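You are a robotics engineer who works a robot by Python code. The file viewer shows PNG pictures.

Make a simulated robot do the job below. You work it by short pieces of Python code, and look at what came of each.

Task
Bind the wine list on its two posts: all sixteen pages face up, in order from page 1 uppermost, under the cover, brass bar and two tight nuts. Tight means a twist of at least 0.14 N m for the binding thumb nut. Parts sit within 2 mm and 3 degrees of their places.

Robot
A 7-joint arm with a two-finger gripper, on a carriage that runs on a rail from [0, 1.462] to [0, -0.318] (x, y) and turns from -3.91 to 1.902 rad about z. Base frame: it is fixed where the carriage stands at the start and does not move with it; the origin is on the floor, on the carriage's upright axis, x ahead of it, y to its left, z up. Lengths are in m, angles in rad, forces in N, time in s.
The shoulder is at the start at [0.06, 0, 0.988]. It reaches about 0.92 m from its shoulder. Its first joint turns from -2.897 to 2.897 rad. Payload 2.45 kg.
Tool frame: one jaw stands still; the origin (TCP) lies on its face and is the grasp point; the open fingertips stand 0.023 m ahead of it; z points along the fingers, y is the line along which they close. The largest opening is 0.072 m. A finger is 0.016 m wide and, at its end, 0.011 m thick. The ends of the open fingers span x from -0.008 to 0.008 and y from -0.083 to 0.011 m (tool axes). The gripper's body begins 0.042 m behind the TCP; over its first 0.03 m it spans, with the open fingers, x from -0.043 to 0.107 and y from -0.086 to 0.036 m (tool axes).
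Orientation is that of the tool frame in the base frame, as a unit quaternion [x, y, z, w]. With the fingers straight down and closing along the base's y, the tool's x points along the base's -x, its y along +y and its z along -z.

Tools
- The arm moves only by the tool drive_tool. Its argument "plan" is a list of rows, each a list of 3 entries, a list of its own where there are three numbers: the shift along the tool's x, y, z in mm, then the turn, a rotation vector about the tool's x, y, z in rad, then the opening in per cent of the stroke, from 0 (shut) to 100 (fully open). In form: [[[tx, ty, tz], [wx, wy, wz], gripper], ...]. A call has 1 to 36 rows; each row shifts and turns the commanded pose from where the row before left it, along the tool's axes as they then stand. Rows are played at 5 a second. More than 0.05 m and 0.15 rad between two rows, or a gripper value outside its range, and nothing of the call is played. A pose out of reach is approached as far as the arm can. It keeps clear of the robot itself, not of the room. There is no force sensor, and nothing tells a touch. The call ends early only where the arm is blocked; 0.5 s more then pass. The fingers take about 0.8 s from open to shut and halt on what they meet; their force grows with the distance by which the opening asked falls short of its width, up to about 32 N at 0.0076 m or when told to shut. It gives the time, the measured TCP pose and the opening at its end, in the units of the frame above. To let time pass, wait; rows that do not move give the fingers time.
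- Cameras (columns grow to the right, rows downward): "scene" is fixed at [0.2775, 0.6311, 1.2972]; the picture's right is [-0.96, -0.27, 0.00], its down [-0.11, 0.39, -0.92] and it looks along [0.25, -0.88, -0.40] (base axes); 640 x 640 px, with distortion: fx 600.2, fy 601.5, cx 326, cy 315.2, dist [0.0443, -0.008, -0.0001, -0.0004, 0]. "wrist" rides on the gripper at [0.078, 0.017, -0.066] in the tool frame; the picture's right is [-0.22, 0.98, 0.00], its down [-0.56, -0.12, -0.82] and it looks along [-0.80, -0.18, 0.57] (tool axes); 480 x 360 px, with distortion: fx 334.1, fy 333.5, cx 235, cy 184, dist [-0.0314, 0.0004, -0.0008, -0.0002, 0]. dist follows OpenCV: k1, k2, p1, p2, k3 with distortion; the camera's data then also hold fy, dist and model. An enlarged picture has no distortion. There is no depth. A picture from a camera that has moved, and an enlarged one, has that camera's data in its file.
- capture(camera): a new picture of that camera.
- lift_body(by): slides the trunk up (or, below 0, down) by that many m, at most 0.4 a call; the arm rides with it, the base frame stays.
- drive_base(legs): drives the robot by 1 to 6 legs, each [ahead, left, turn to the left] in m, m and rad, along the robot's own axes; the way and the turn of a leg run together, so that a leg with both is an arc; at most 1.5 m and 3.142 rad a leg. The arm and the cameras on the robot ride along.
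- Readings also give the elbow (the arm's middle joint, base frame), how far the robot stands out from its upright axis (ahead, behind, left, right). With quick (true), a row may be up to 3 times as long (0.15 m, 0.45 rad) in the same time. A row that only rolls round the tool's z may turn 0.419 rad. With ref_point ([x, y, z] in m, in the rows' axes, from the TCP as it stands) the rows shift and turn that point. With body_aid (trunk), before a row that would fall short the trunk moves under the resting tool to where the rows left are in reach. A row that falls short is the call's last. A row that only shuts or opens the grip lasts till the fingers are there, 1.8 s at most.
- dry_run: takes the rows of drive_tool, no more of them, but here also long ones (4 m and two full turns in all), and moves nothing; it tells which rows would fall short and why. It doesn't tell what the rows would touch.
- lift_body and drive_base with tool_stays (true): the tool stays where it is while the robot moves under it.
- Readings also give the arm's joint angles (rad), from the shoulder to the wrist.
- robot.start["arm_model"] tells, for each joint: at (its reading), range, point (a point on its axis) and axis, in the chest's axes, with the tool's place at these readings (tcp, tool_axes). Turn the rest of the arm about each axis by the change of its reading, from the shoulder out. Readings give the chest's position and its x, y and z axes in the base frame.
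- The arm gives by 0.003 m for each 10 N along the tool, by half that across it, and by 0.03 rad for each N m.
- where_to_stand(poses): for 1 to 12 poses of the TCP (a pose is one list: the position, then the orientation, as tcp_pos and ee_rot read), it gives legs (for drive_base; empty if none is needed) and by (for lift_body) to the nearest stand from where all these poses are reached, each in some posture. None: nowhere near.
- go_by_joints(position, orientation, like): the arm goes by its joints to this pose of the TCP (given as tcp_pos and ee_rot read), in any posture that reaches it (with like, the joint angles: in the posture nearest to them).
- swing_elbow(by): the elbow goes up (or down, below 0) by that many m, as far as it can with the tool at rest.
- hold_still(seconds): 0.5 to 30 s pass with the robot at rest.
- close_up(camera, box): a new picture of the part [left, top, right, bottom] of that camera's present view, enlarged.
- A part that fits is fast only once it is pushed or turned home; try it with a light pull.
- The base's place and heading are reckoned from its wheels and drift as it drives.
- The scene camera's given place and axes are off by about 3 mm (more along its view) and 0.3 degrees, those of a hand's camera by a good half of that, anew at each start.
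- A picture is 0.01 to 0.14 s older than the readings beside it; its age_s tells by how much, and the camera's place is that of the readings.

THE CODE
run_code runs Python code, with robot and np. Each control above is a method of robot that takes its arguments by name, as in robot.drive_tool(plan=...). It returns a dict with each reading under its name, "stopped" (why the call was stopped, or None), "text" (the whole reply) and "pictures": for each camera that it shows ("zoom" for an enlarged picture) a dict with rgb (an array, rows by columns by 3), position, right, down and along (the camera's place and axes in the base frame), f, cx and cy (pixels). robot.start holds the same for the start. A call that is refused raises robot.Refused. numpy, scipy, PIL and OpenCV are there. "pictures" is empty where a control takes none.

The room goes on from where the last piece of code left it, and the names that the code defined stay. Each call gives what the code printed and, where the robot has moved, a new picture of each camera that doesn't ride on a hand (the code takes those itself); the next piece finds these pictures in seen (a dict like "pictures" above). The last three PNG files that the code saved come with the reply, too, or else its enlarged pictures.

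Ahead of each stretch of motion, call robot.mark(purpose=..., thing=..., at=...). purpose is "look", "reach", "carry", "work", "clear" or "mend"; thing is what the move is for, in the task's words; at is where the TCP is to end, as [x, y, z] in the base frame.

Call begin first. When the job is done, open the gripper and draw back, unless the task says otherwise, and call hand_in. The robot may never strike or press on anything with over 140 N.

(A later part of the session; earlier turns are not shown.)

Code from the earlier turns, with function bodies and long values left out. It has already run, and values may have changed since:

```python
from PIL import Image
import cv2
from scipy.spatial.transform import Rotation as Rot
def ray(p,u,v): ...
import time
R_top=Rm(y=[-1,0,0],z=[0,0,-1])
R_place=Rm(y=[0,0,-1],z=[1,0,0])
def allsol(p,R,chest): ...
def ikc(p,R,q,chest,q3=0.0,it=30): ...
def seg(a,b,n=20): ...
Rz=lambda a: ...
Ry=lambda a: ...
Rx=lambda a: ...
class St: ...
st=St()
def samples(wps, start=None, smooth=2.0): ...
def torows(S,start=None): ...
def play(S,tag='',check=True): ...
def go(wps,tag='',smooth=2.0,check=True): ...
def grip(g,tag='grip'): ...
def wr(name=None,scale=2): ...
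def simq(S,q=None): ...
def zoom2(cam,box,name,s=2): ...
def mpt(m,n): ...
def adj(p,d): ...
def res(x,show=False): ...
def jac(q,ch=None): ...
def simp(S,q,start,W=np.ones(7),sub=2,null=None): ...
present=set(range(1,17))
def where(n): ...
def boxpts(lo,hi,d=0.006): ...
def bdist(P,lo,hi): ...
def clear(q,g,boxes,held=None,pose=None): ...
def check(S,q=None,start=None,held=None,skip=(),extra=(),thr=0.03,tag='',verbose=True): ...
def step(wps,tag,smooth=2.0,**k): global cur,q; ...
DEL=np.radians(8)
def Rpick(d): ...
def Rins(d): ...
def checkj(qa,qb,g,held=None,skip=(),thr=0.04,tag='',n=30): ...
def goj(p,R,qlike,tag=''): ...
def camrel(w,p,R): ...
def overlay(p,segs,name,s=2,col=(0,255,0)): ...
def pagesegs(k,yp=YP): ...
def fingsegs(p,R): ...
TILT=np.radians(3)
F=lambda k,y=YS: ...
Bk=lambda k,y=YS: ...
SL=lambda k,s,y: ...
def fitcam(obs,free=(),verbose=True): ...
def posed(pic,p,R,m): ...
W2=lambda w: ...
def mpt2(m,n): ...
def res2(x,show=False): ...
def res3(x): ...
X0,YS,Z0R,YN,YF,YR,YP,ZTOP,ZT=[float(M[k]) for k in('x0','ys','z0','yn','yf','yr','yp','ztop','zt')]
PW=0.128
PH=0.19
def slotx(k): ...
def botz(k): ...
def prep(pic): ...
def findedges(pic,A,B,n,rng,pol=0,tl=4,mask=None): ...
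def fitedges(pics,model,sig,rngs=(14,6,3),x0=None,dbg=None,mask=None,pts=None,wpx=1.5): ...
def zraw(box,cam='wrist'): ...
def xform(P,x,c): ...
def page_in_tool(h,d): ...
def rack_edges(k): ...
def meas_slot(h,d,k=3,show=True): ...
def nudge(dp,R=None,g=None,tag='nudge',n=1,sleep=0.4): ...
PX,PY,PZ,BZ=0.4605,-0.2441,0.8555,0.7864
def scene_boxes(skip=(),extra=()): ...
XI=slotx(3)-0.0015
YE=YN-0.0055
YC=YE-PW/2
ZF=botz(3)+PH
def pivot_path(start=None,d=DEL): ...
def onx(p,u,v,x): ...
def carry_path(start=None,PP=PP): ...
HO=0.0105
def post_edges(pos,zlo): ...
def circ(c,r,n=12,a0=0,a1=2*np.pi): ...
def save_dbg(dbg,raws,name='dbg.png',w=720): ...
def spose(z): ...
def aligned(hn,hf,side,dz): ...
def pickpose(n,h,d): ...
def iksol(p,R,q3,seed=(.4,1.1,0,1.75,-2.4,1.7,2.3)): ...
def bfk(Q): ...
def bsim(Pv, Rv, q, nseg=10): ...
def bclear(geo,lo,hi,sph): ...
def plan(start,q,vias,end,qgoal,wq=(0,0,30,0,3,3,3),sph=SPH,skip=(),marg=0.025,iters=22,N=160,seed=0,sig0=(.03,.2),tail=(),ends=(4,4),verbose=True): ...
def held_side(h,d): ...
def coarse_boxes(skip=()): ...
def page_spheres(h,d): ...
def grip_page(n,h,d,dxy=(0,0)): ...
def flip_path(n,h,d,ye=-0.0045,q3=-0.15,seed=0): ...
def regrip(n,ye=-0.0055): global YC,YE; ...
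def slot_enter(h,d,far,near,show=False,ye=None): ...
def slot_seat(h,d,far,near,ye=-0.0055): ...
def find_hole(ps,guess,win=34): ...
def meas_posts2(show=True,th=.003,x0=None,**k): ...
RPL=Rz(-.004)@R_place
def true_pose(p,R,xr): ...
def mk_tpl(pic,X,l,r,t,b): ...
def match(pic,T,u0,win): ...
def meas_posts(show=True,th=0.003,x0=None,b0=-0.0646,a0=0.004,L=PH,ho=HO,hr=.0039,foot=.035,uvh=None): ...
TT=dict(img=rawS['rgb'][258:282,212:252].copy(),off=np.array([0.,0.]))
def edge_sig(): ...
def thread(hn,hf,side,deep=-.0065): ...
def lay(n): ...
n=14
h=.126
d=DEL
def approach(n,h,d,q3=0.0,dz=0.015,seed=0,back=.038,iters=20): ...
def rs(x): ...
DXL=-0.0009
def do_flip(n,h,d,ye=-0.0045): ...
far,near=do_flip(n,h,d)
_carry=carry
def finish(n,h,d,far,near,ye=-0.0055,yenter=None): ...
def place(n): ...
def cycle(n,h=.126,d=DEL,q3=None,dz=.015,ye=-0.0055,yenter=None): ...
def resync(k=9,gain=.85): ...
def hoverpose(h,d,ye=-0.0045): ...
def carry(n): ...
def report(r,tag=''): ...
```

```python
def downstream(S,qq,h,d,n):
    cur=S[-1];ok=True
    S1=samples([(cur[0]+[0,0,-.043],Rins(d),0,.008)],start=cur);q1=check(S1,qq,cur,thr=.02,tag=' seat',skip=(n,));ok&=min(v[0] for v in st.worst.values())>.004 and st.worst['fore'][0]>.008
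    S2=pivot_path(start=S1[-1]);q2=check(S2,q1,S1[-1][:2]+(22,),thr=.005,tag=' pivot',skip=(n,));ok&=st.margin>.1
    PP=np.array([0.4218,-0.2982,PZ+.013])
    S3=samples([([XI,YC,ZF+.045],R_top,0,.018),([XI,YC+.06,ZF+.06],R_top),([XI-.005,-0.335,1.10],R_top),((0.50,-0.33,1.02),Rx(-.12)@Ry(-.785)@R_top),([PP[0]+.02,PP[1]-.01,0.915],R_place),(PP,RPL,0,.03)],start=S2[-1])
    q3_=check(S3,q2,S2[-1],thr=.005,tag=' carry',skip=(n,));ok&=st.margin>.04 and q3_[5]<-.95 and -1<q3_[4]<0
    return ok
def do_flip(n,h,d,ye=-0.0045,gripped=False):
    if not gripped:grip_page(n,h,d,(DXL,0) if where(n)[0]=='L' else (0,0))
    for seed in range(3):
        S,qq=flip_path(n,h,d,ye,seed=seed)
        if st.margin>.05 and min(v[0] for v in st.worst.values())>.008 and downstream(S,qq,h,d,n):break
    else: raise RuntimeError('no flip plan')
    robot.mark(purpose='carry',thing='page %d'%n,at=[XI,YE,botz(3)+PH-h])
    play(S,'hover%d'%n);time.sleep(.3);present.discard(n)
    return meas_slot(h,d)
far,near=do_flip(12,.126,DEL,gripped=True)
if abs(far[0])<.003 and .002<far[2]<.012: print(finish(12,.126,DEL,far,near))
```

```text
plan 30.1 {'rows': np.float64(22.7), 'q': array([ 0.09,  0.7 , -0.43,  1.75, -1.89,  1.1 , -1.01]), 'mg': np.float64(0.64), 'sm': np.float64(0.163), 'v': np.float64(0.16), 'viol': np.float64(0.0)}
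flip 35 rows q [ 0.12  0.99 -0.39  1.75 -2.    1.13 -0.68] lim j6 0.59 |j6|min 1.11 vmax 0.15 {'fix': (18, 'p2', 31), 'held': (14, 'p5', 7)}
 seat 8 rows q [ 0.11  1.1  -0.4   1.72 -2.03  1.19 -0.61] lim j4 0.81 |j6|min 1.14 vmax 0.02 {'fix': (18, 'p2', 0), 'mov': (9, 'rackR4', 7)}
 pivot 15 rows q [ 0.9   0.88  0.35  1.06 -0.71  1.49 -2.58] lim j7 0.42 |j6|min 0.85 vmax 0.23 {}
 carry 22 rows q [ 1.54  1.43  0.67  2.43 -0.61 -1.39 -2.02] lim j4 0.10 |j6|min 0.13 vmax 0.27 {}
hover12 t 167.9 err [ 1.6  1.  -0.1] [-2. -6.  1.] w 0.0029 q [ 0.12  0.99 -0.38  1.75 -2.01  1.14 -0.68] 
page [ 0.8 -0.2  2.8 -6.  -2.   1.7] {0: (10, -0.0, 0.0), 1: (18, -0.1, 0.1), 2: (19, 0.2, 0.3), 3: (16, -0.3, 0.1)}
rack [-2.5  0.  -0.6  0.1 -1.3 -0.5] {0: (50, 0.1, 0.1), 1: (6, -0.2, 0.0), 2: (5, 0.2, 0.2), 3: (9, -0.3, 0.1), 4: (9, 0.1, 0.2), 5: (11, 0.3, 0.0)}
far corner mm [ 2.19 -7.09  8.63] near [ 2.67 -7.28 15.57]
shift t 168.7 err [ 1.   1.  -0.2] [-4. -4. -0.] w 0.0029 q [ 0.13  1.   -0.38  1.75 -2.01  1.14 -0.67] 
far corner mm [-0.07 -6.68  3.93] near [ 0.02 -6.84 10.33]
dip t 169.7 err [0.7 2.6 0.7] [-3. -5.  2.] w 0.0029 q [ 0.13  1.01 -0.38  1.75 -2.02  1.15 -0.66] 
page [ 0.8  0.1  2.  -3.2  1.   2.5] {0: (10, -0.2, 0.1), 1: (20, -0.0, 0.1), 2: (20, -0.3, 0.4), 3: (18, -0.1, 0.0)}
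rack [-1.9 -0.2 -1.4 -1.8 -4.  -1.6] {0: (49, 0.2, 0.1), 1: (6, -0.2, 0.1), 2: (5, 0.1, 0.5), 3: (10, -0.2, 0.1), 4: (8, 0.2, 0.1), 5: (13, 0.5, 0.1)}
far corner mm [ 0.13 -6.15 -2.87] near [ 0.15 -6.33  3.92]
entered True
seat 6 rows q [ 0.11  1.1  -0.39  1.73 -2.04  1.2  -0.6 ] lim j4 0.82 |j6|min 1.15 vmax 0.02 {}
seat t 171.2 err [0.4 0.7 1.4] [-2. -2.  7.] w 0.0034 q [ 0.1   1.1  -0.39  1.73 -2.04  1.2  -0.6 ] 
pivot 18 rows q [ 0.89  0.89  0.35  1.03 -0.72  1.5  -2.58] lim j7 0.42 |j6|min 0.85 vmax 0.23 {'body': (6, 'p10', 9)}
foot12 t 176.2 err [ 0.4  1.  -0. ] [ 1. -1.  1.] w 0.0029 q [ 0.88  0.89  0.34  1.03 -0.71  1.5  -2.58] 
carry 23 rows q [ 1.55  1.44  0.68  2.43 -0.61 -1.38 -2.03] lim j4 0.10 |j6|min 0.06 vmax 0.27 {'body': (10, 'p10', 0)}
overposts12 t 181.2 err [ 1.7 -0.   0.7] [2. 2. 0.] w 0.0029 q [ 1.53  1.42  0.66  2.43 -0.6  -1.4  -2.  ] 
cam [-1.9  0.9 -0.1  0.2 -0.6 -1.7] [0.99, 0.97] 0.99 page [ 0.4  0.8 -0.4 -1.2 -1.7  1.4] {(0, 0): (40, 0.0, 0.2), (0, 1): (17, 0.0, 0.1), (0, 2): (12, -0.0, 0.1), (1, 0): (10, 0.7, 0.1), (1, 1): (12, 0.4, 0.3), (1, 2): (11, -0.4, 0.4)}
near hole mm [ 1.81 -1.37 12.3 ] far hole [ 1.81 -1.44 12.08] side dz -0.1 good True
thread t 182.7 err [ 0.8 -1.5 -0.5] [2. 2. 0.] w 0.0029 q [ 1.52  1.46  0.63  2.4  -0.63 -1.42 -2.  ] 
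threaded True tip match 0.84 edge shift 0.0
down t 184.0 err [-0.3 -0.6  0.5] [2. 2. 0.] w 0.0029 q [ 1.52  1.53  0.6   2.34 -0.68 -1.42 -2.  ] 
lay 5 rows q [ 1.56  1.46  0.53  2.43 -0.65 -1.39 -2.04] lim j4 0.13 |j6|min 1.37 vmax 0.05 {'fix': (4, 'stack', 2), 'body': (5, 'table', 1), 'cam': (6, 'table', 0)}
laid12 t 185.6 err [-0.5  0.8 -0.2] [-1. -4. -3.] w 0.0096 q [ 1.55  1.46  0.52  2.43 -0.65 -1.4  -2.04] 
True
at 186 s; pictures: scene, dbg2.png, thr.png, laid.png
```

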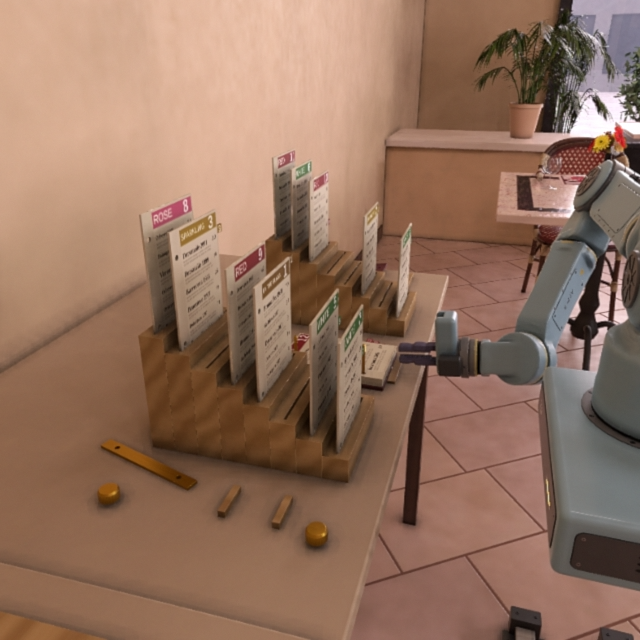

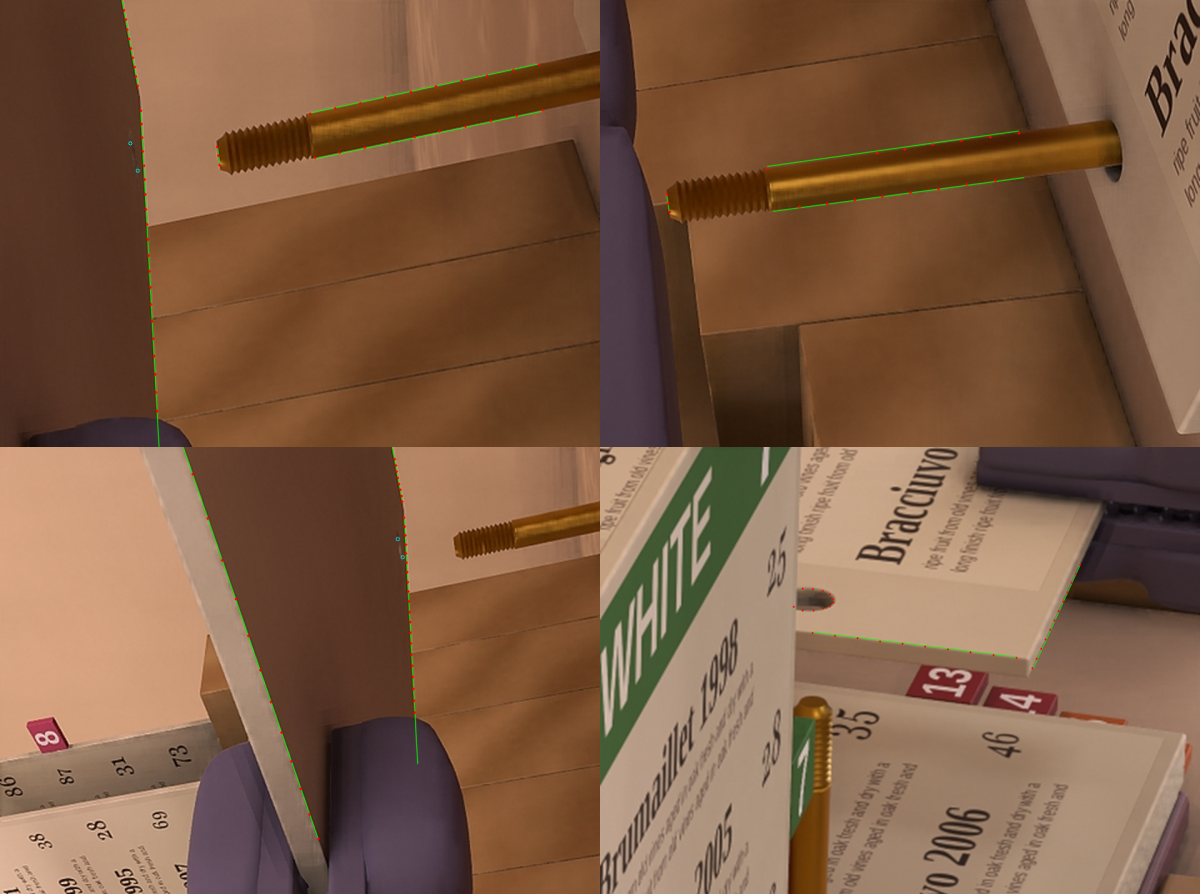

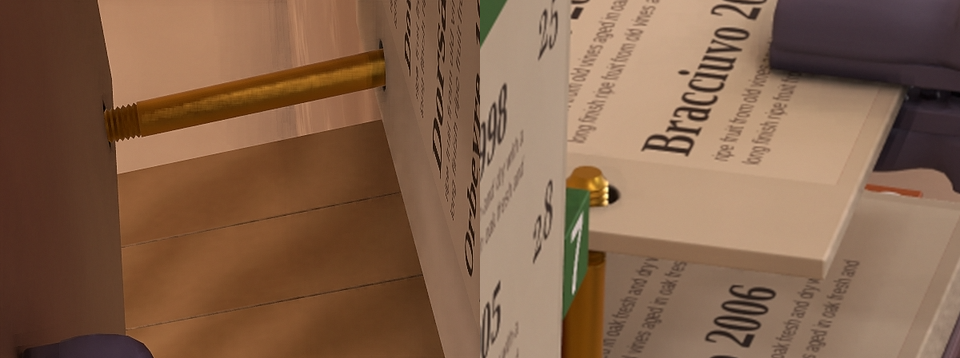

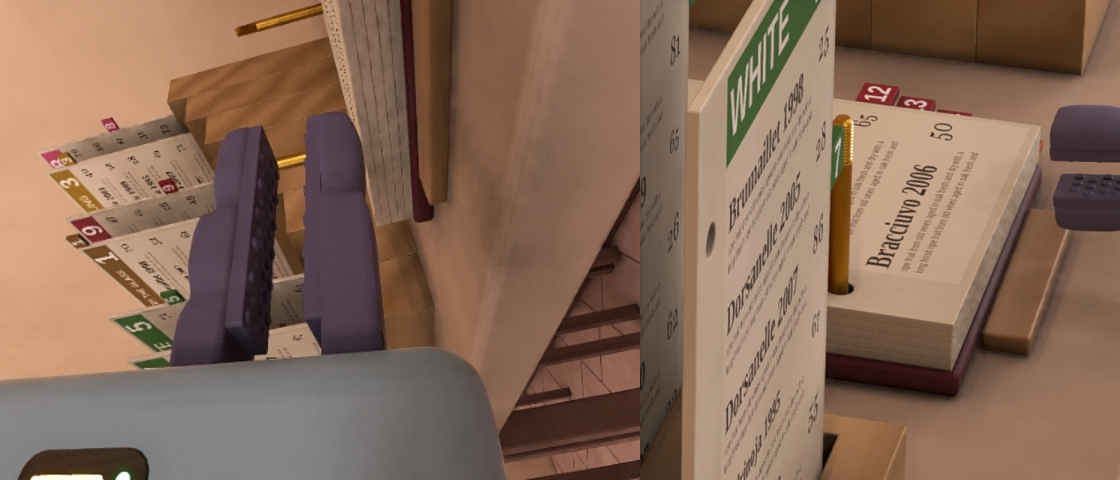

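```python
st.hx=0.5458;st.px=0.4211
def hoverpose(h,d,ye=-0.0045):
    hh=PH-h
    return np.array([st.hx,YN+ye+.001-hh*np.sin(TILT),Z0R+.06+.0065+PW*np.sin(TILT)+hh*np.cos(TILT)+.0015]),Rz(.002)@Rins(d+TILT)
def carry(n): return _carry(n,PP=np.array([st.px,-0.2982,PZ+.013]))
resync(gain=.6);print(cycle(11))
```

```text
resync [0.6 0.6 0.3] [-0.4 -1.9  1. ]
plan 33.1 {'rows': np.float64(27.7), 'q': array([ 0.24,  1.1 ,  0.02,  1.14, -2.4 ,  1.79,  1.7 ]), 'mg': np.float64(0.1), 'sm': np.float64(0.129), 'v': np.float64(0.26), 'viol': np.float64(0.0)}
ret 32 rows q [ 0.24  1.09  0.01  1.14 -2.38  1.78  1.7 ] lim j4 0.10 |j6|min 0.07 vmax 0.26 {'fix': (15, 'p11', 31), 'mov': (17, 'p6', 30)}
prepick11 t 192.4 err [-0.8  0.9 -1.8] [ 1. -3.  3.] w 0.0205 q [ 0.22  1.1  -0.02  1.14 -2.36  1.76  1.72] 
in 4 rows q [ 0.28  1.13 -0.02  1.11 -2.37  1.71  1.76] lim j5 0.49 |j6|min 1.71 vmax 0.03 {'mov': (7, 'p6', 2)}
grip11 t 194.0 err [-1.3  0.5 -0.7] [-3.  1.  3.] w 0.0025 q [ 0.28  1.13 -0.03  1.11 -2.37  1.71  1.76] 
plan 24.2 {'rows': np.float64(22.3), 'q': array([ 0.28,  0.67, -0.15,  1.75, -2.04,  1.28, -1.08]), 'mg': np.float64(0.6), 'sm': np.float64(0.115), 'v': np.float64(0.16), 'viol': np.float64(0.0)}
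flip 35 rows q [ 0.28  0.95 -0.15  1.76 -2.17  1.34 -0.78] lim j5 0.50 |j6|min 1.29 vmax 0.15 {'fix': (17, 'p2', 31), 'held': (17, 'rackR6', 0)}
 seat 8 rows q [ 0.26  1.06 -0.17  1.72 -2.21  1.4  -0.71] lim j5 0.66 |j6|min 1.34 vmax 0.02 {'fix': (17, 'p2', 0), 'mov': (9, 'rackR4', 7)}
 pivot 15 rows q [ 0.97  0.9   0.51  1.06 -0.86  1.52 -2.52] lim j7 0.48 |j6|min 0.98 vmax 0.20 {}
 carry 22 rows q [ 1.4   1.33  0.53  2.43 -0.53 -1.61 -1.82] lim j4 0.10 |j6|min 0.14 vmax 0.29 {}
hover11 t 201.4 err [ 0.3  0.4 -0.7] [-1. -1. -3.] w 0.0025 q [ 0.29  0.95 -0.13  1.76 -2.18  1.36 -0.78] 
page [ 0.3 -0.   1.  -5.2 -0.9  1.2] {0: (12, 0.0, 0.1), 1: (20, -0.0, 0.2), 2: (19, 0.1, 0.3), 3: (16, -0.1, 0.0)}
rack [-1.2  0.   0.4 -3.8 -4.3 -0.1] {0: (50, 0.2, 0.2), 1: (6, -0.6, 0.0), 2: (5, 0.1, 0.3), 3: (8, -0.2, 0.1), 4: (10, 0.2, 0.2), 5: (12, 0.7, 0.1)}
far corner mm [-0.6  -4.08  7.13] near [-0.16 -4.29 14.43]
shift t 202.2 err [-0.6  0.4 -0. ] [-2. -0. -2.] w 0.0025 q [ 0.29  0.96 -0.13  1.75 -2.18  1.36 -0.78] 
far corner mm [ 0.08 -4.94  2.01] near [ 0.47 -5.16  9.61]
dip t 203.2 err [-0.6  0.2 -1.5] [-3. -1. -1.] w 0.0025 q [ 0.29  0.98 -0.13  1.75 -2.18  1.36 -0.77] 
page [ 0.1 -0.   1.1 -4.7 -1.8  0.6] {0: (10, -0.1, 0.1), 1: (20, -0.0, 0.3), 2: (18, 0.1, 0.6), 3: (16, -0.1, 0.0)}
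rack [-0.6  0.9  0.8 -4.3 -4.5  0.1] {0: (50, 0.2, 0.2), 1: (6, -0.6, 0.0), 2: (5, 0.1, 0.2), 3: (10, -0.2, 0.1), 4: (8, 0.2, 0.2), 5: (13, 0.5, 0.1)}
far corner mm [-0.01 -4.91 -3.44] near [ 0.39 -5.13  4.04]
entered True
seat 6 rows q [ 0.26  1.06 -0.16  1.72 -2.22  1.42 -0.72] lim j5 0.65 |j6|min 1.36 vmax 0.02 {}
seat t 204.7 err [0.8 0.7 0. ] [ 4.  1. -3.] w 0.0025 q [ 0.26  1.07 -0.16  1.72 -2.21  1.41 -0.72] 
pivot 18 rows q [ 0.96  0.92  0.51  1.03 -0.87  1.53 -2.52] lim j7 0.48 |j6|min 0.99 vmax 0.20 {'body': (6, 'p10', 9)}
foot11 t 209.7 err [0.1 0.9 0.2] [-1. -1.  1.] w 0.0025 q [ 0.96  0.92  0.52  1.03 -0.87  1.53 -2.52] 
carry 23 rows q [ 1.39  1.33  0.52  2.43 -0.53 -1.62 -1.81] lim j4 0.09 |j6|min 0.07 vmax 0.29 {'body': (10, 'p10', 0)}
overposts11 t 214.6 err [1.5 1.  0.8] [3. 1. 1.] w 0.0025 q [ 1.38  1.32  0.52  2.43 -0.52 -1.64 -1.8 ] 
cam [-1.6  0.5  0.1  0.2 -1.2 -2.5] [0.99, 0.98] 1.0 page [-2.   0.8 -0.1 -1.3 -0.5  1.9] {(0, 0): (40, 0.0, 0.2), (0, 1): (20, -0.0, 0.1), (0, 2): (13, 0.0, 0.1), (1, 0): (10, 0.6, 0.1), (1, 1): (12, 0.4, 0.2), (1, 2): (10, -0.4, 0.3)}
near hole mm [ 1.12  1.49 12.08] far hole [ 1.12  1.36 11.78] side dz -0.2 good True
thread t 216.1 err [-0.4  0.7 -1. ] [2. 0. 1.] w 0.0025 q [ 1.37  1.37  0.48  2.39 -0.55 -1.65 -1.8 ] 
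threaded True tip match 0.82 edge shift -1.0
down t 217.4 err [ 1.1  0.4 -1. ] [ 3. -3.  4.] w 0.0025 q [ 1.37  1.44  0.46  2.33 -0.59 -1.65 -1.8 ] 
lay 4 rows q [ 1.43  1.44  0.4   2.39 -0.65 -1.68 -1.81] lim j4 0.18 |j6|min 1.65 vmax 0.03 {'body': (5, 'table', 0), 'cam': (6, 'table', 0)}
laid11 t 218.9 err [ 0.5 -1.5  0.2] [ 2. -2.  3.] w 0.01 q [ 1.42  1.44  0.39  2.38 -0.66 -1.68 -1.8 ] 
True
at 219 s; pictures: scene, dbg2.png, thr.png, laid.png
```

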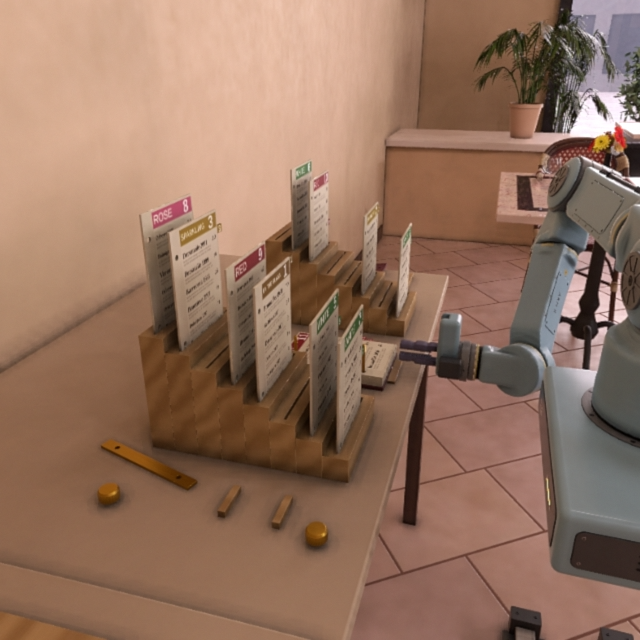

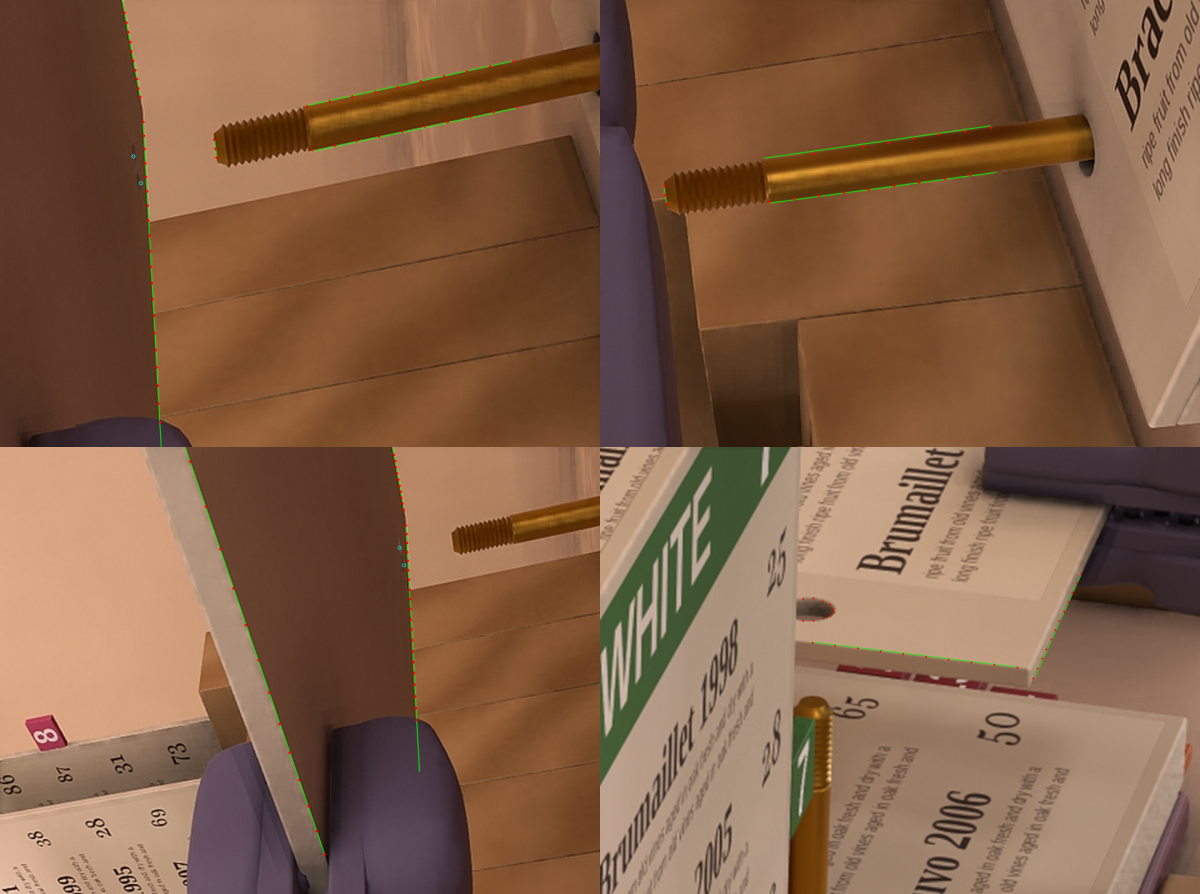

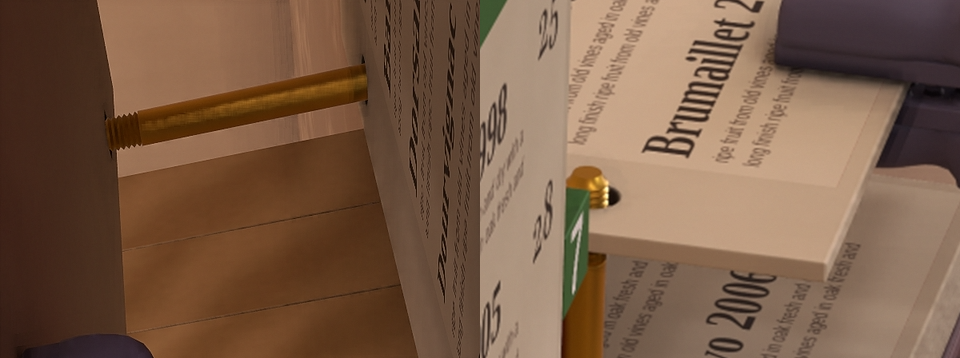

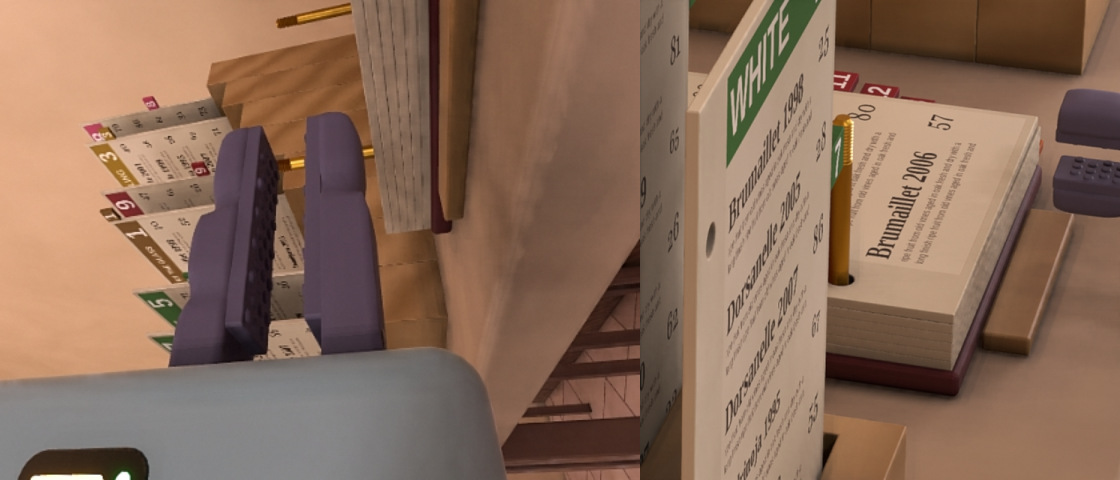

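```python
zs=spose(zraw([330,325,410,405],'scene'))
def ony(p,u,v,y):
    o,d=ray(p,u,v);return o+d*(y-o[1])/d[1]
print('stack corner',ony(zs,315*4/3,315*4/3,PY+HO),st.stack,'board',ony(zs,317*4/3,377*4/3,-0.2302))
st.hx=0.5463;st.px=0.4207
resync(gain=.5);print(cycle(10))
```

```text
stack corner [ 0.425  -0.2336  0.8036] 0.8044 board [ 0.4231 -0.2302  0.786 ]
resync [ 0.3  0.4 -0.3] [ 0.7 -0.6  0.1]
plan 32.2 {'rows': np.float64(27.1), 'q': array([ 0.29,  1.02,  0.04,  1.49, -2.5 ,  1.89,  1.92]), 'mg': np.float64(0.1), 'sm': np.float64(0.111), 'v': np.float64(0.27), 'viol': np.float64(0.0)}
ret 32 rows q [ 0.28  1.02  0.02  1.49 -2.47  1.87  1.93] lim j4 0.10 |j6|min 0.04 vmax 0.26 {'fix': (15, 'p10', 31), 'mov': (18, 'p10', 31)}
prepick10 t 225.8 err [-1.2  1.3 -0.2] [-5.  1.  1.] w 0.0202 q [ 0.25  1.02 -0.02  1.5  -2.44  1.85  1.96] 
in 4 rows q [ 0.32  1.05 -0.02  1.46 -2.47  1.79  1.99] lim j5 0.39 |j6|min 1.79 vmax 0.03 {}
grip10 t 227.2 err [ 0.8 -2.  -0.6] [-3.  3.  1.] w 0.0035 q [ 0.32  1.06 -0.    1.46 -2.48  1.81  1.98] 
plan 23.5 {'rows': np.float64(22.5), 'q': array([ 0.28,  0.67, -0.15,  1.75, -2.05,  1.29, -1.08]), 'mg': np.float64(0.49), 'sm': np.float64(0.152), 'v': np.float64(0.17), 'viol': np.float64(0.0)}
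flip 35 rows q [ 0.29  0.95 -0.14  1.76 -2.17  1.34 -0.79] lim j5 0.38 |j6|min 1.30 vmax 0.16 {'fix': (18, 'p2', 31), 'held': (16, 'rackR6', 0)}
 seat 8 rows q [ 0.27  1.06 -0.17  1.72 -2.21  1.4  -0.72] lim j5 0.65 |j6|min 1.35 vmax 0.02 {'fix': (18, 'p2', 0), 'mov': (9, 'rackR4', 7)}
 pivot 15 rows q [ 0.97  0.9   0.52  1.06 -0.86  1.52 -2.52] lim j7 0.48 |j6|min 0.99 vmax 0.20 {}
 carry 22 rows q [ 1.39  1.33  0.53  2.43 -0.53 -1.62 -1.82] lim j4 0.10 |j6|min 0.14 vmax 0.29 {}
hover10 t 234.7 err [ 0.8 -0.3  1.1] [ 2.  0. -2.] w 0.0028 q [ 0.28  0.95 -0.14  1.75 -2.16  1.34 -0.79] 
page [ 0.3 -0.   0.9 -5.2 -0.9  1.9] {0: (10, -0.1, 0.1), 1: (18, -0.1, 0.2), 2: (18, 0.0, 0.4), 3: (16, -0.1, 0.1)}
rack [-1.2  1.  -0.9 -2.8 -4.6  1. ] {0: (51, 0.2, 0.3), 1: (6, -0.4, 0.0), 2: (5, 0.1, 0.2), 3: (6, 0.1, 0.0), 4: (10, 0.1, 0.1), 5: (11, 0.9, 0.0)}
far corner mm [-0.21 -4.98  8.48] near [ 0.39 -5.19 15.65]
dip t 235.8 err [-0.1 -0.6 -0.8] [ 2.  0. -2.] w 0.0028 q [ 0.28  0.98 -0.14  1.74 -2.17  1.35 -0.77] 
page [ 0.8  0.2  0.3 -3.2  4.1  1.7] {0: (8, -0.1, 0.0), 1: (20, -0.0, 0.1), 2: (18, -0.1, 0.2), 3: (16, 0.1, 0.1)}
rack [-1.1  1.2 -0.3 -3.8 -5.   1.3] {0: (50, 0.2, 0.3), 1: (6, -0.5, 0.0), 2: (5, 0.2, 0.2), 3: (10, -0.1, 0.1), 4: (8, 0.2, 0.2), 5: (13, 0.6, 0.1)}
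far corner mm [ 0.16 -5.01 -2.9 ] near [ 0.55 -5.18  3.75]
entered True
seat 6 rows q [ 0.26  1.07 -0.17  1.72 -2.2   1.4  -0.71] lim j5 0.66 |j6|min 1.35 vmax 0.02 {'mov': (8, 'rackR4', 5)}
seat t 237.3 err [ 0.8 -0.4  0.7] [ 0.  4. -2.] w 0.0028 q [ 0.26  1.07 -0.18  1.72 -2.2   1.4  -0.71] 
pivot 18 rows q [ 0.95  0.92  0.5   1.03 -0.86  1.53 -2.53] lim j7 0.48 |j6|min 0.98 vmax 0.20 {}
foot10 t 242.4 err [0.8 0.6 0.5] [ 0. -3.  0.] w 0.0031 q [ 0.95  0.92  0.5   1.03 -0.85  1.53 -2.52] 
carry 23 rows q [ 1.41  1.34  0.54  2.43 -0.54 -1.6  -1.84] lim j4 0.09 |j6|min 0.07 vmax 0.29 {}
overposts10 t 247.3 err [-0.9 -0.9  0.4] [-2.  2.  0.] w 0.0028 q [ 1.39  1.32  0.52  2.44 -0.52 -1.63 -1.81] 
cam [-1.2  0.9  0.1  0.2 -0.9 -1.4] [0.99, 0.97] 1.0 page [-0.1  0.9 -0.1 -1.2 -0.7  2. ] {(0, 0): (40, -0.0, 0.2), (0, 1): (17, -0.0, 0.1), (0, 2): (12, 0.0, 0.1), (1, 0): (10, 0.9, 0.1), (1, 1): (12, 0.4, 0.2), (1, 2): (11, -0.3, 0.4)}
near hole mm [ 0.37 -0.89 11.98] far hole [ 0.37 -1.11 11.74] side dz -0.2 good True
thread t 248.8 err [-0.1  0.2  0.1] [ 1.  3. -1.] w 0.0028 q [ 1.37  1.37  0.5   2.4  -0.54 -1.64 -1.81] 
threaded True tip match 0.84 edge shift -1.5
down t 250.3 err [ 1.3  0.1 -0.2] [-0. -6.  4.] w 0.0028 q [ 1.36  1.44  0.46  2.33 -0.59 -1.66 -1.8 ] 
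lay 4 rows q [ 1.42  1.44  0.39  2.39 -0.65 -1.69 -1.81] lim j4 0.17 |j6|min 1.66 vmax 0.03 {'fix': (5, 'stack', 0), 'body': (5, 'table', 0), 'cam': (5, 'table', 0)}
laid10 t 251.8 err [0.5 0.2 0.3] [ 2.  2. -2.] w 0.0103 q [ 1.42  1.44  0.39  2.4  -0.64 -1.7  -1.81] 
True
at 252 s; pictures: scene, dbg2.png, thr.png, laid.png
```

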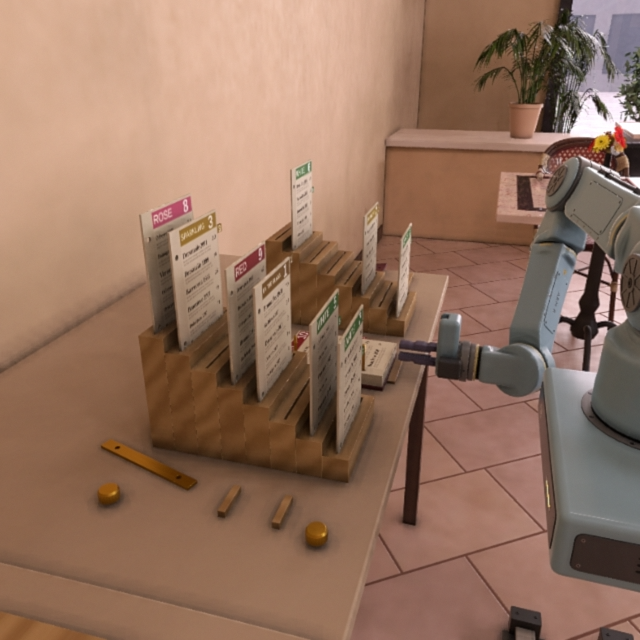

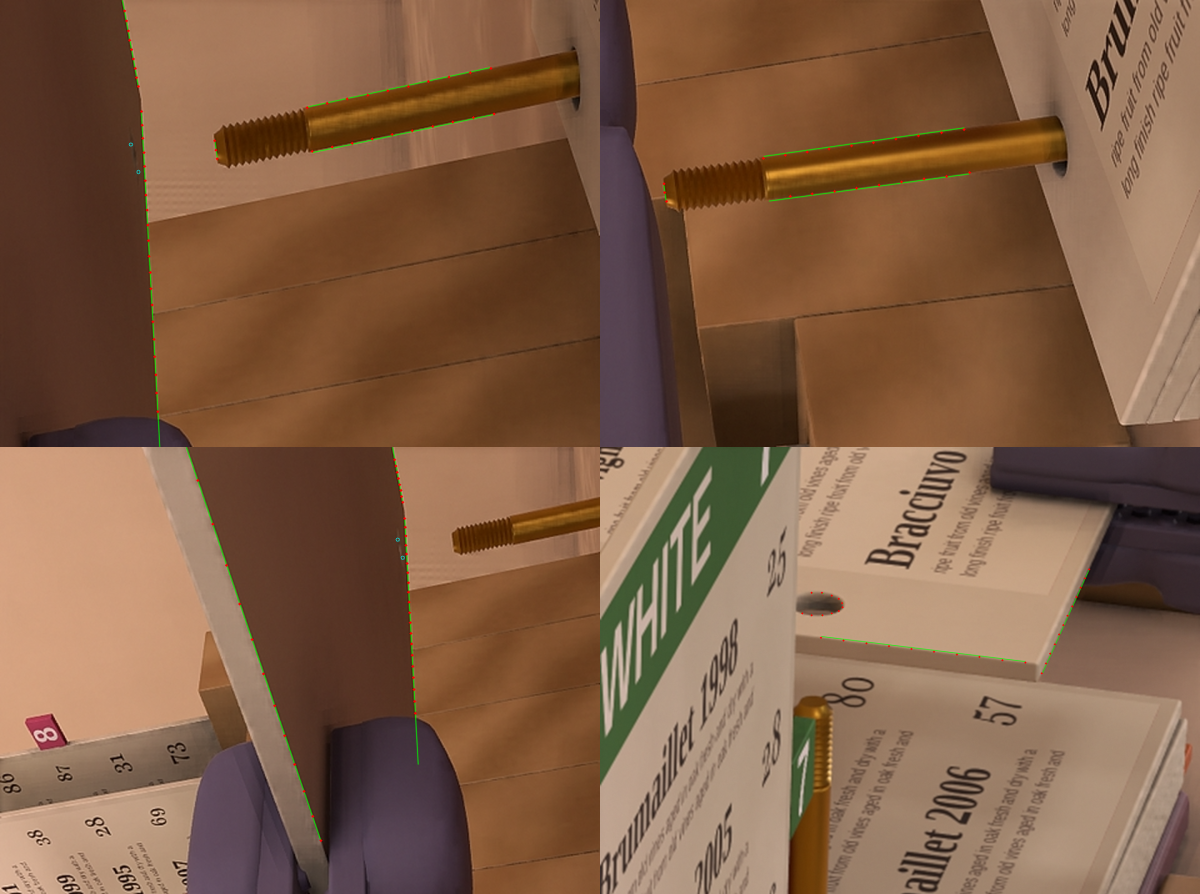

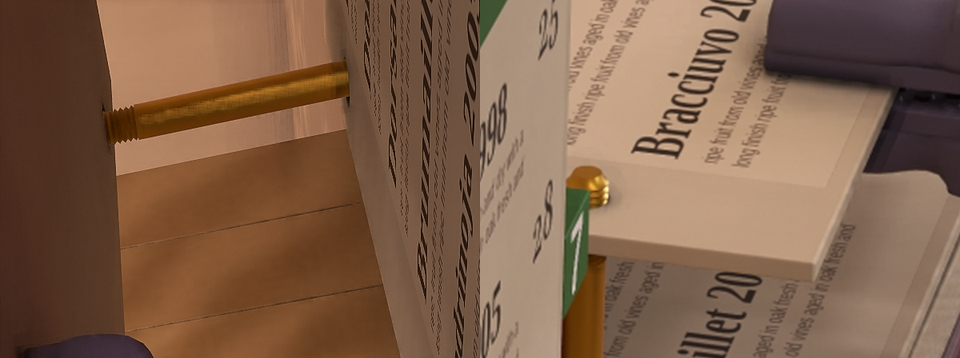

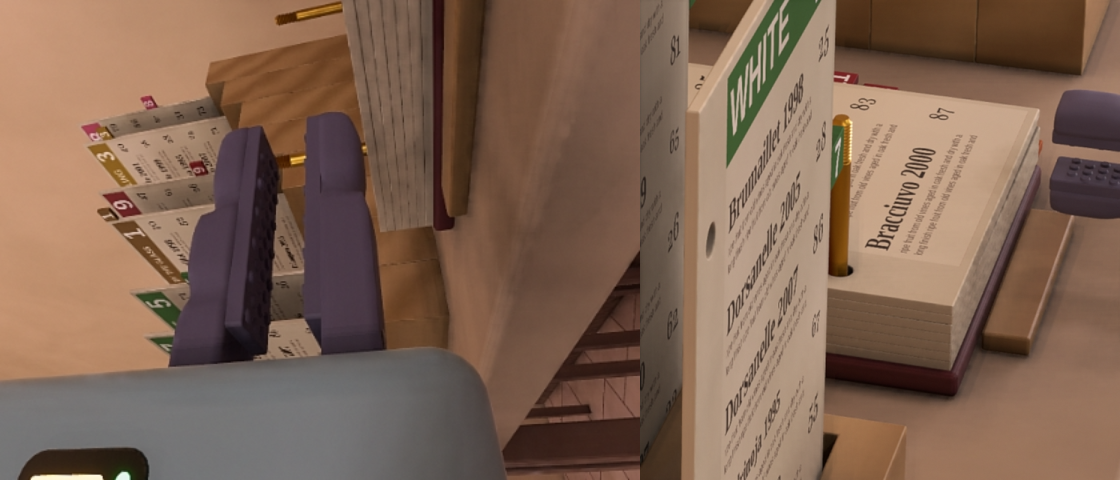

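```python
def _q(f):
    def g(*a,**k):
        k.setdefault('verbose',False);return f(*a,**k)
    return g
if not hasattr(st,'quiet'): st.quiet=True;plan=_q(plan);check_v=check;check=_q(check)
st.hx=0.5465
resync(gain=.5);print(cycle(9,q3=-.08))
```

```text
resync [ 0.4 -0.3  0.2] [ 0.2  0.6 -0.4]
prepick9 t 258.6 err [ 0.2  0.2 -1.4] [-1. -1.  3.] w 0.02 q [-0.6   1.11 -0.13  1.35 -2.17  2.52  1.46] 
grip9 t 260.2 err [-0.1  1.6 -0.2] [-1.  1.  5.] w 0.0029 q [-0.52  1.09 -0.06  1.46 -2.17  2.46  1.6 ] 
hover9 t 267.5 err [ 1.1  1.  -0.6] [-2. -4.  2.] w 0.0029 q [ 0.23  0.96 -0.22  1.75 -2.11  1.28 -0.74] 
page [ 0.6  0.1  1.3 -4.4  3.3 -2.4] {0: (10, -0.1, 0.2), 1: (16, -0.2, 0.1), 3: (7, -0.2, 0.1)}
rack [-2.3  1.2  0.5 -2.1 -2.2 -1.9] {0: (50, 0.1, 0.1), 1: (6, -0.4, 0.0), 2: (5, 0.1, 0.4), 3: (8, -0.2, 0.0), 4: (9, 0.3, 0.1), 5: (11, 0.4, 0.0)}
far corner mm [ 1.46 -6.03  7.91] near [ 1.5  -6.19 14.46]
shift t 268.2 err [ 1.7 -0.2  0.6] [-2. -4.  2.] w 0.0029 q [ 0.23  0.97 -0.23  1.75 -2.12  1.28 -0.74] 
far corner mm [ 0.14 -5.92  3.33] near [-0.09 -6.09  9.97]
dip t 269.5 err [0.7 0.9 0.3] [-3. -5.  2.] w 0.0029 q [ 0.24  0.98 -0.2   1.75 -2.14  1.3  -0.73] 
page [ 0.9  0.2  2.7 -3.2  2.3 -1.1] {0: (10, -0.1, 0.1), 1: (20, 0.0, 0.1), 2: (14, 0.1, 0.5), 3: (4, -0.4, 0.0)}
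rack [-2.1  1.2 -0.1 -2.5 -3.8 -2.3] {0: (50, 0.2, 0.1), 1: (6, -0.5, 0.0), 2: (5, 0.1, 0.3), 3: (10, -0.1, 0.1), 4: (8, 0.3, 0.1), 5: (12, 0.5, 0.1)}
far corner mm [ 0.37 -7.39 -3.12] near [ 0.23 -7.57  3.6 ]
entered True
seat t 270.9 err [ 1.1 -0.1 -0.5] [-0. -3.  3.] w 0.0029 q [ 0.21  1.07 -0.23  1.73 -2.16  1.35 -0.68] 
foot9 t 275.9 err [ 0.7  1.4 -0.7] [-3. -3.  0.] w 0.0029 q [ 0.93  0.91  0.44  1.03 -0.8   1.51 -2.54] 
overposts9 t 281.0 err [ 2.4 -0.9 -1.4] [-1. -1. -1.] w 0.0029 q [ 1.43  1.35  0.57  2.43 -0.55 -1.56 -1.87] 
cam [-2.6  0.6  1.9  0.4  0.4 -1.7] [0.99, 0.98] 0.96 page [-0.4  0.8 -1.  -1.  -1.7  1.8] {(0, 0): (40, -0.0, 0.2), (0, 1): (18, -0.1, 0.1), (0, 2): (12, 0.0, 0.1), (1, 0): (10, 1.2, 0.0), (1, 1): (11, 0.5, 0.1), (1, 2): (10, -0.4, 0.6)}
near hole mm [ 0.87 -0.27 10.34] far hole [ 0.87 -0.35 10.26] side dz -0.2 good True
thread t 282.4 err [ 2.7  0.5 -1.3] [ 1. -1.  5.] w 0.0029 q [ 1.42  1.39  0.54  2.4  -0.58 -1.57 -1.86] 
threaded False tip match 0.73 edge shift -2.0
False
at 282 s; pictures: scene, dbg.png, dbg2.png, thr.png
```

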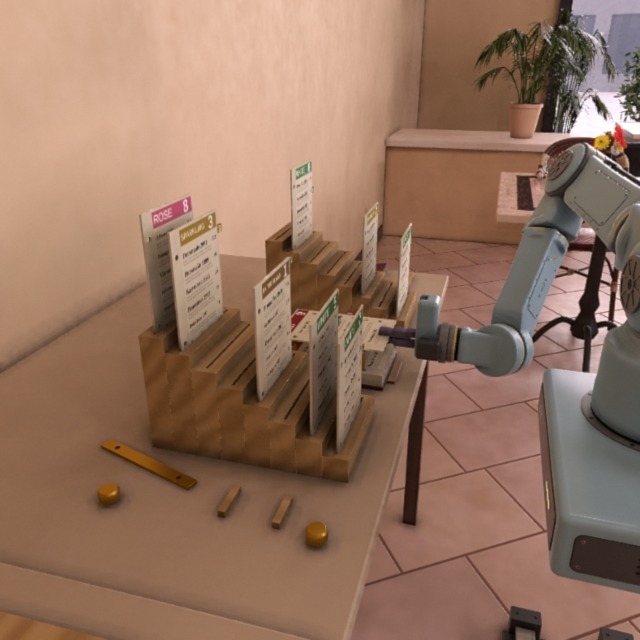

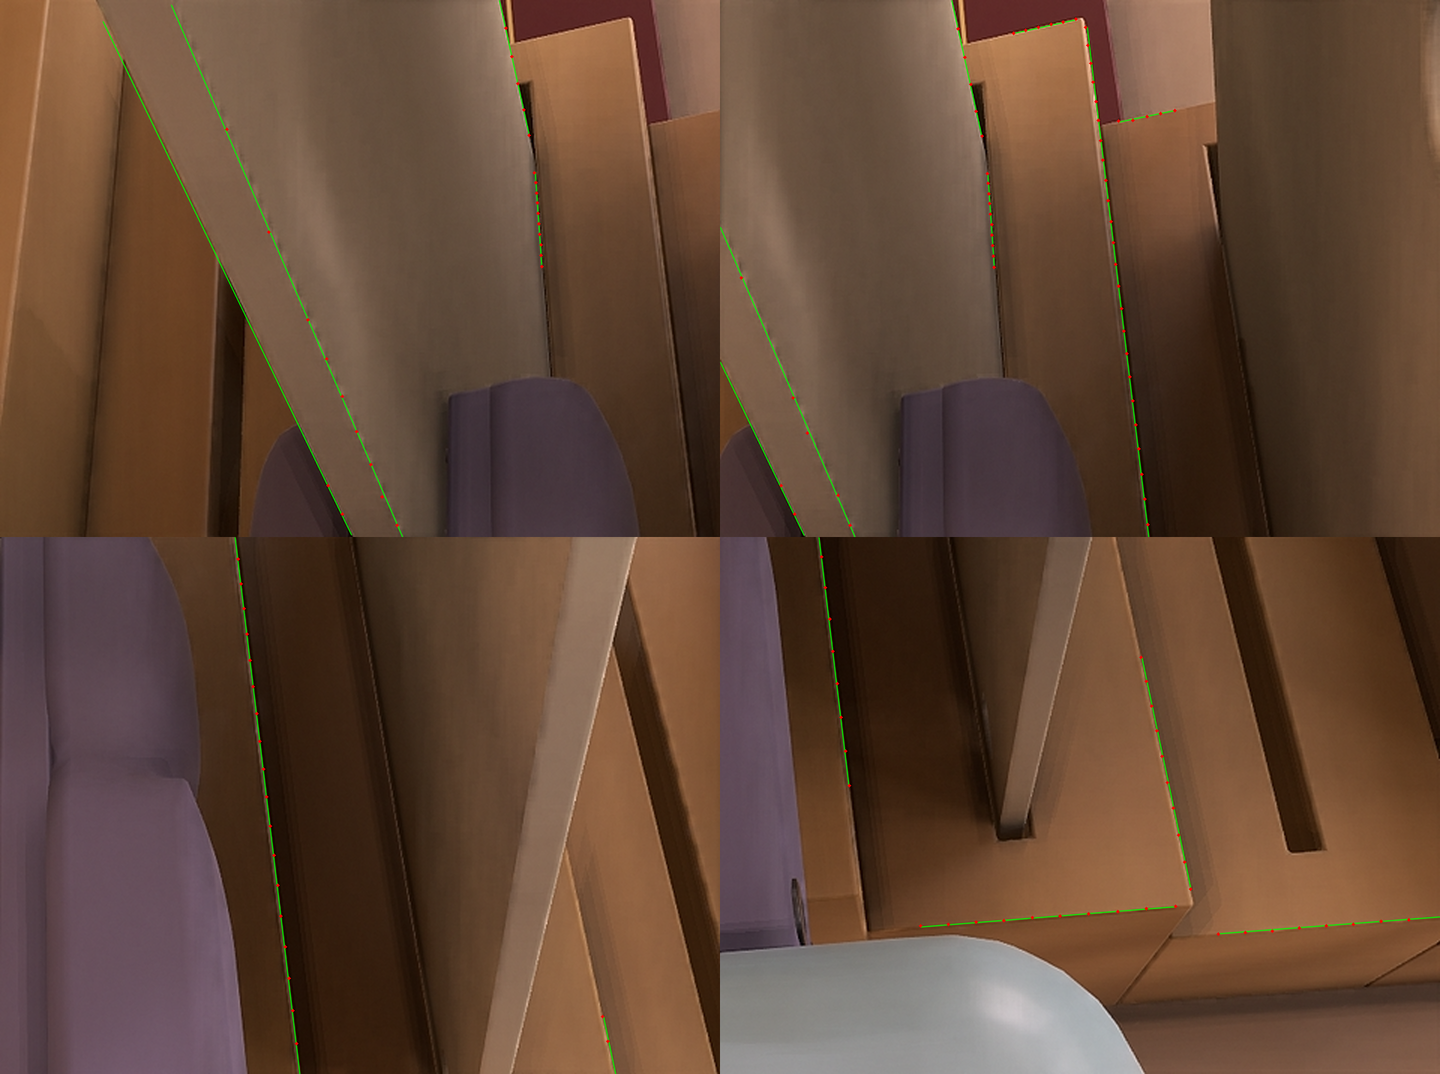

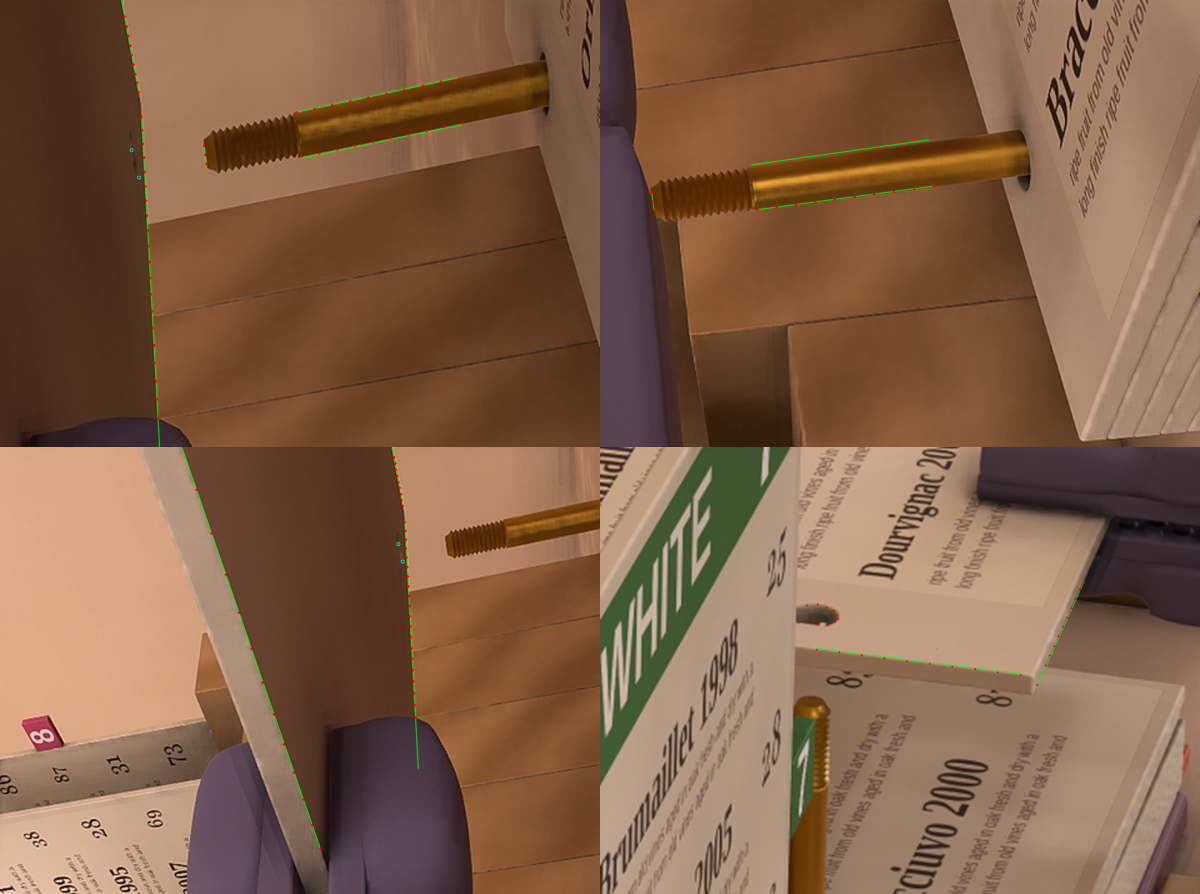

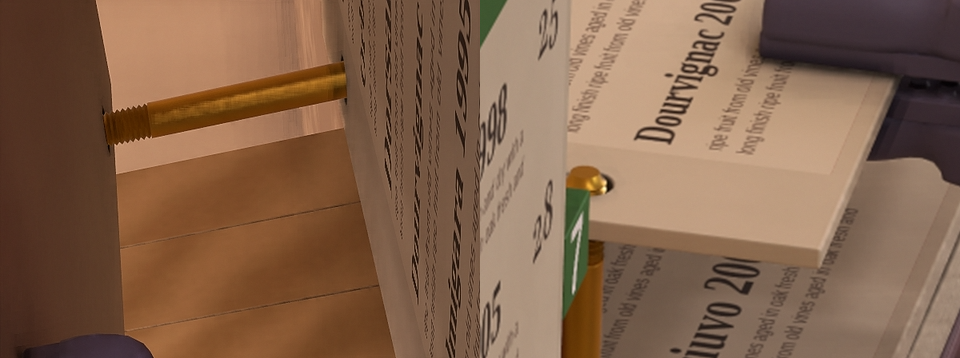

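```python
lay(9)
YPL=0.0008
st.xp=np.array([.0003,0,.001,-.005,-.001,.001])
def thread(hn,hf,side,deep=-.0075):
    e0=edge_sig();st.dz=st.pt[2]-st.p[2]
    p1,R1=aligned(hn,hf,side,0.0)
    if Rot.from_matrix(R1@st.R.T).magnitude()<.003:
        p1,R1=st.p-(hn+hf)/2,st.R
    z=(hn[2]+hf[2])/2
    zs=[z*.62,z*.3,.0005,-.0018,deep*.62,deep]
    r=play([(p1+[0,0,a],R1,0) for a in zs],'thread',check=False);time.sleep(.2)
    er=Rot.from_matrix(Rot.from_quat(r['ee_rot']).as_matrix()@st.R.T).as_rotvec()
    zs_=zraw([345,322,398,375],'scene');m=cv2.matchTemplate(zs_['rgb'][255:285,209:255],TT['img'],cv2.TM_CCOEFF_NORMED).max();e1=edge_sig()
    zw=zraw([225,0,345,90])
    Image.fromarray(np.hstack([zw['rgb'],zs_['rgb'][100:458,120:600]])).save('thr.png')
    ok=np.abs(er).max()<.012 and abs(e1-e0)<3.5 and m>.7
    print('threaded',ok,'tip match %.2f edge shift %.1f'%(m,e1-e0));return ok
```

```text
down t 283.5 err [ 1.1 -1.5 -1.9] [ 2. -2.  0.] w 0.0029 q [ 1.41  1.45  0.51  2.35 -0.6  -1.58 -1.86] 
laid9 t 285.1 err [ 0.5 -1.6  0.1] [ 1. -1. -1.] w 0.0099 q [ 1.47  1.44  0.44  2.4  -0.67 -1.62 -1.86]
at 285 s; pictures: scene, laid.png
```

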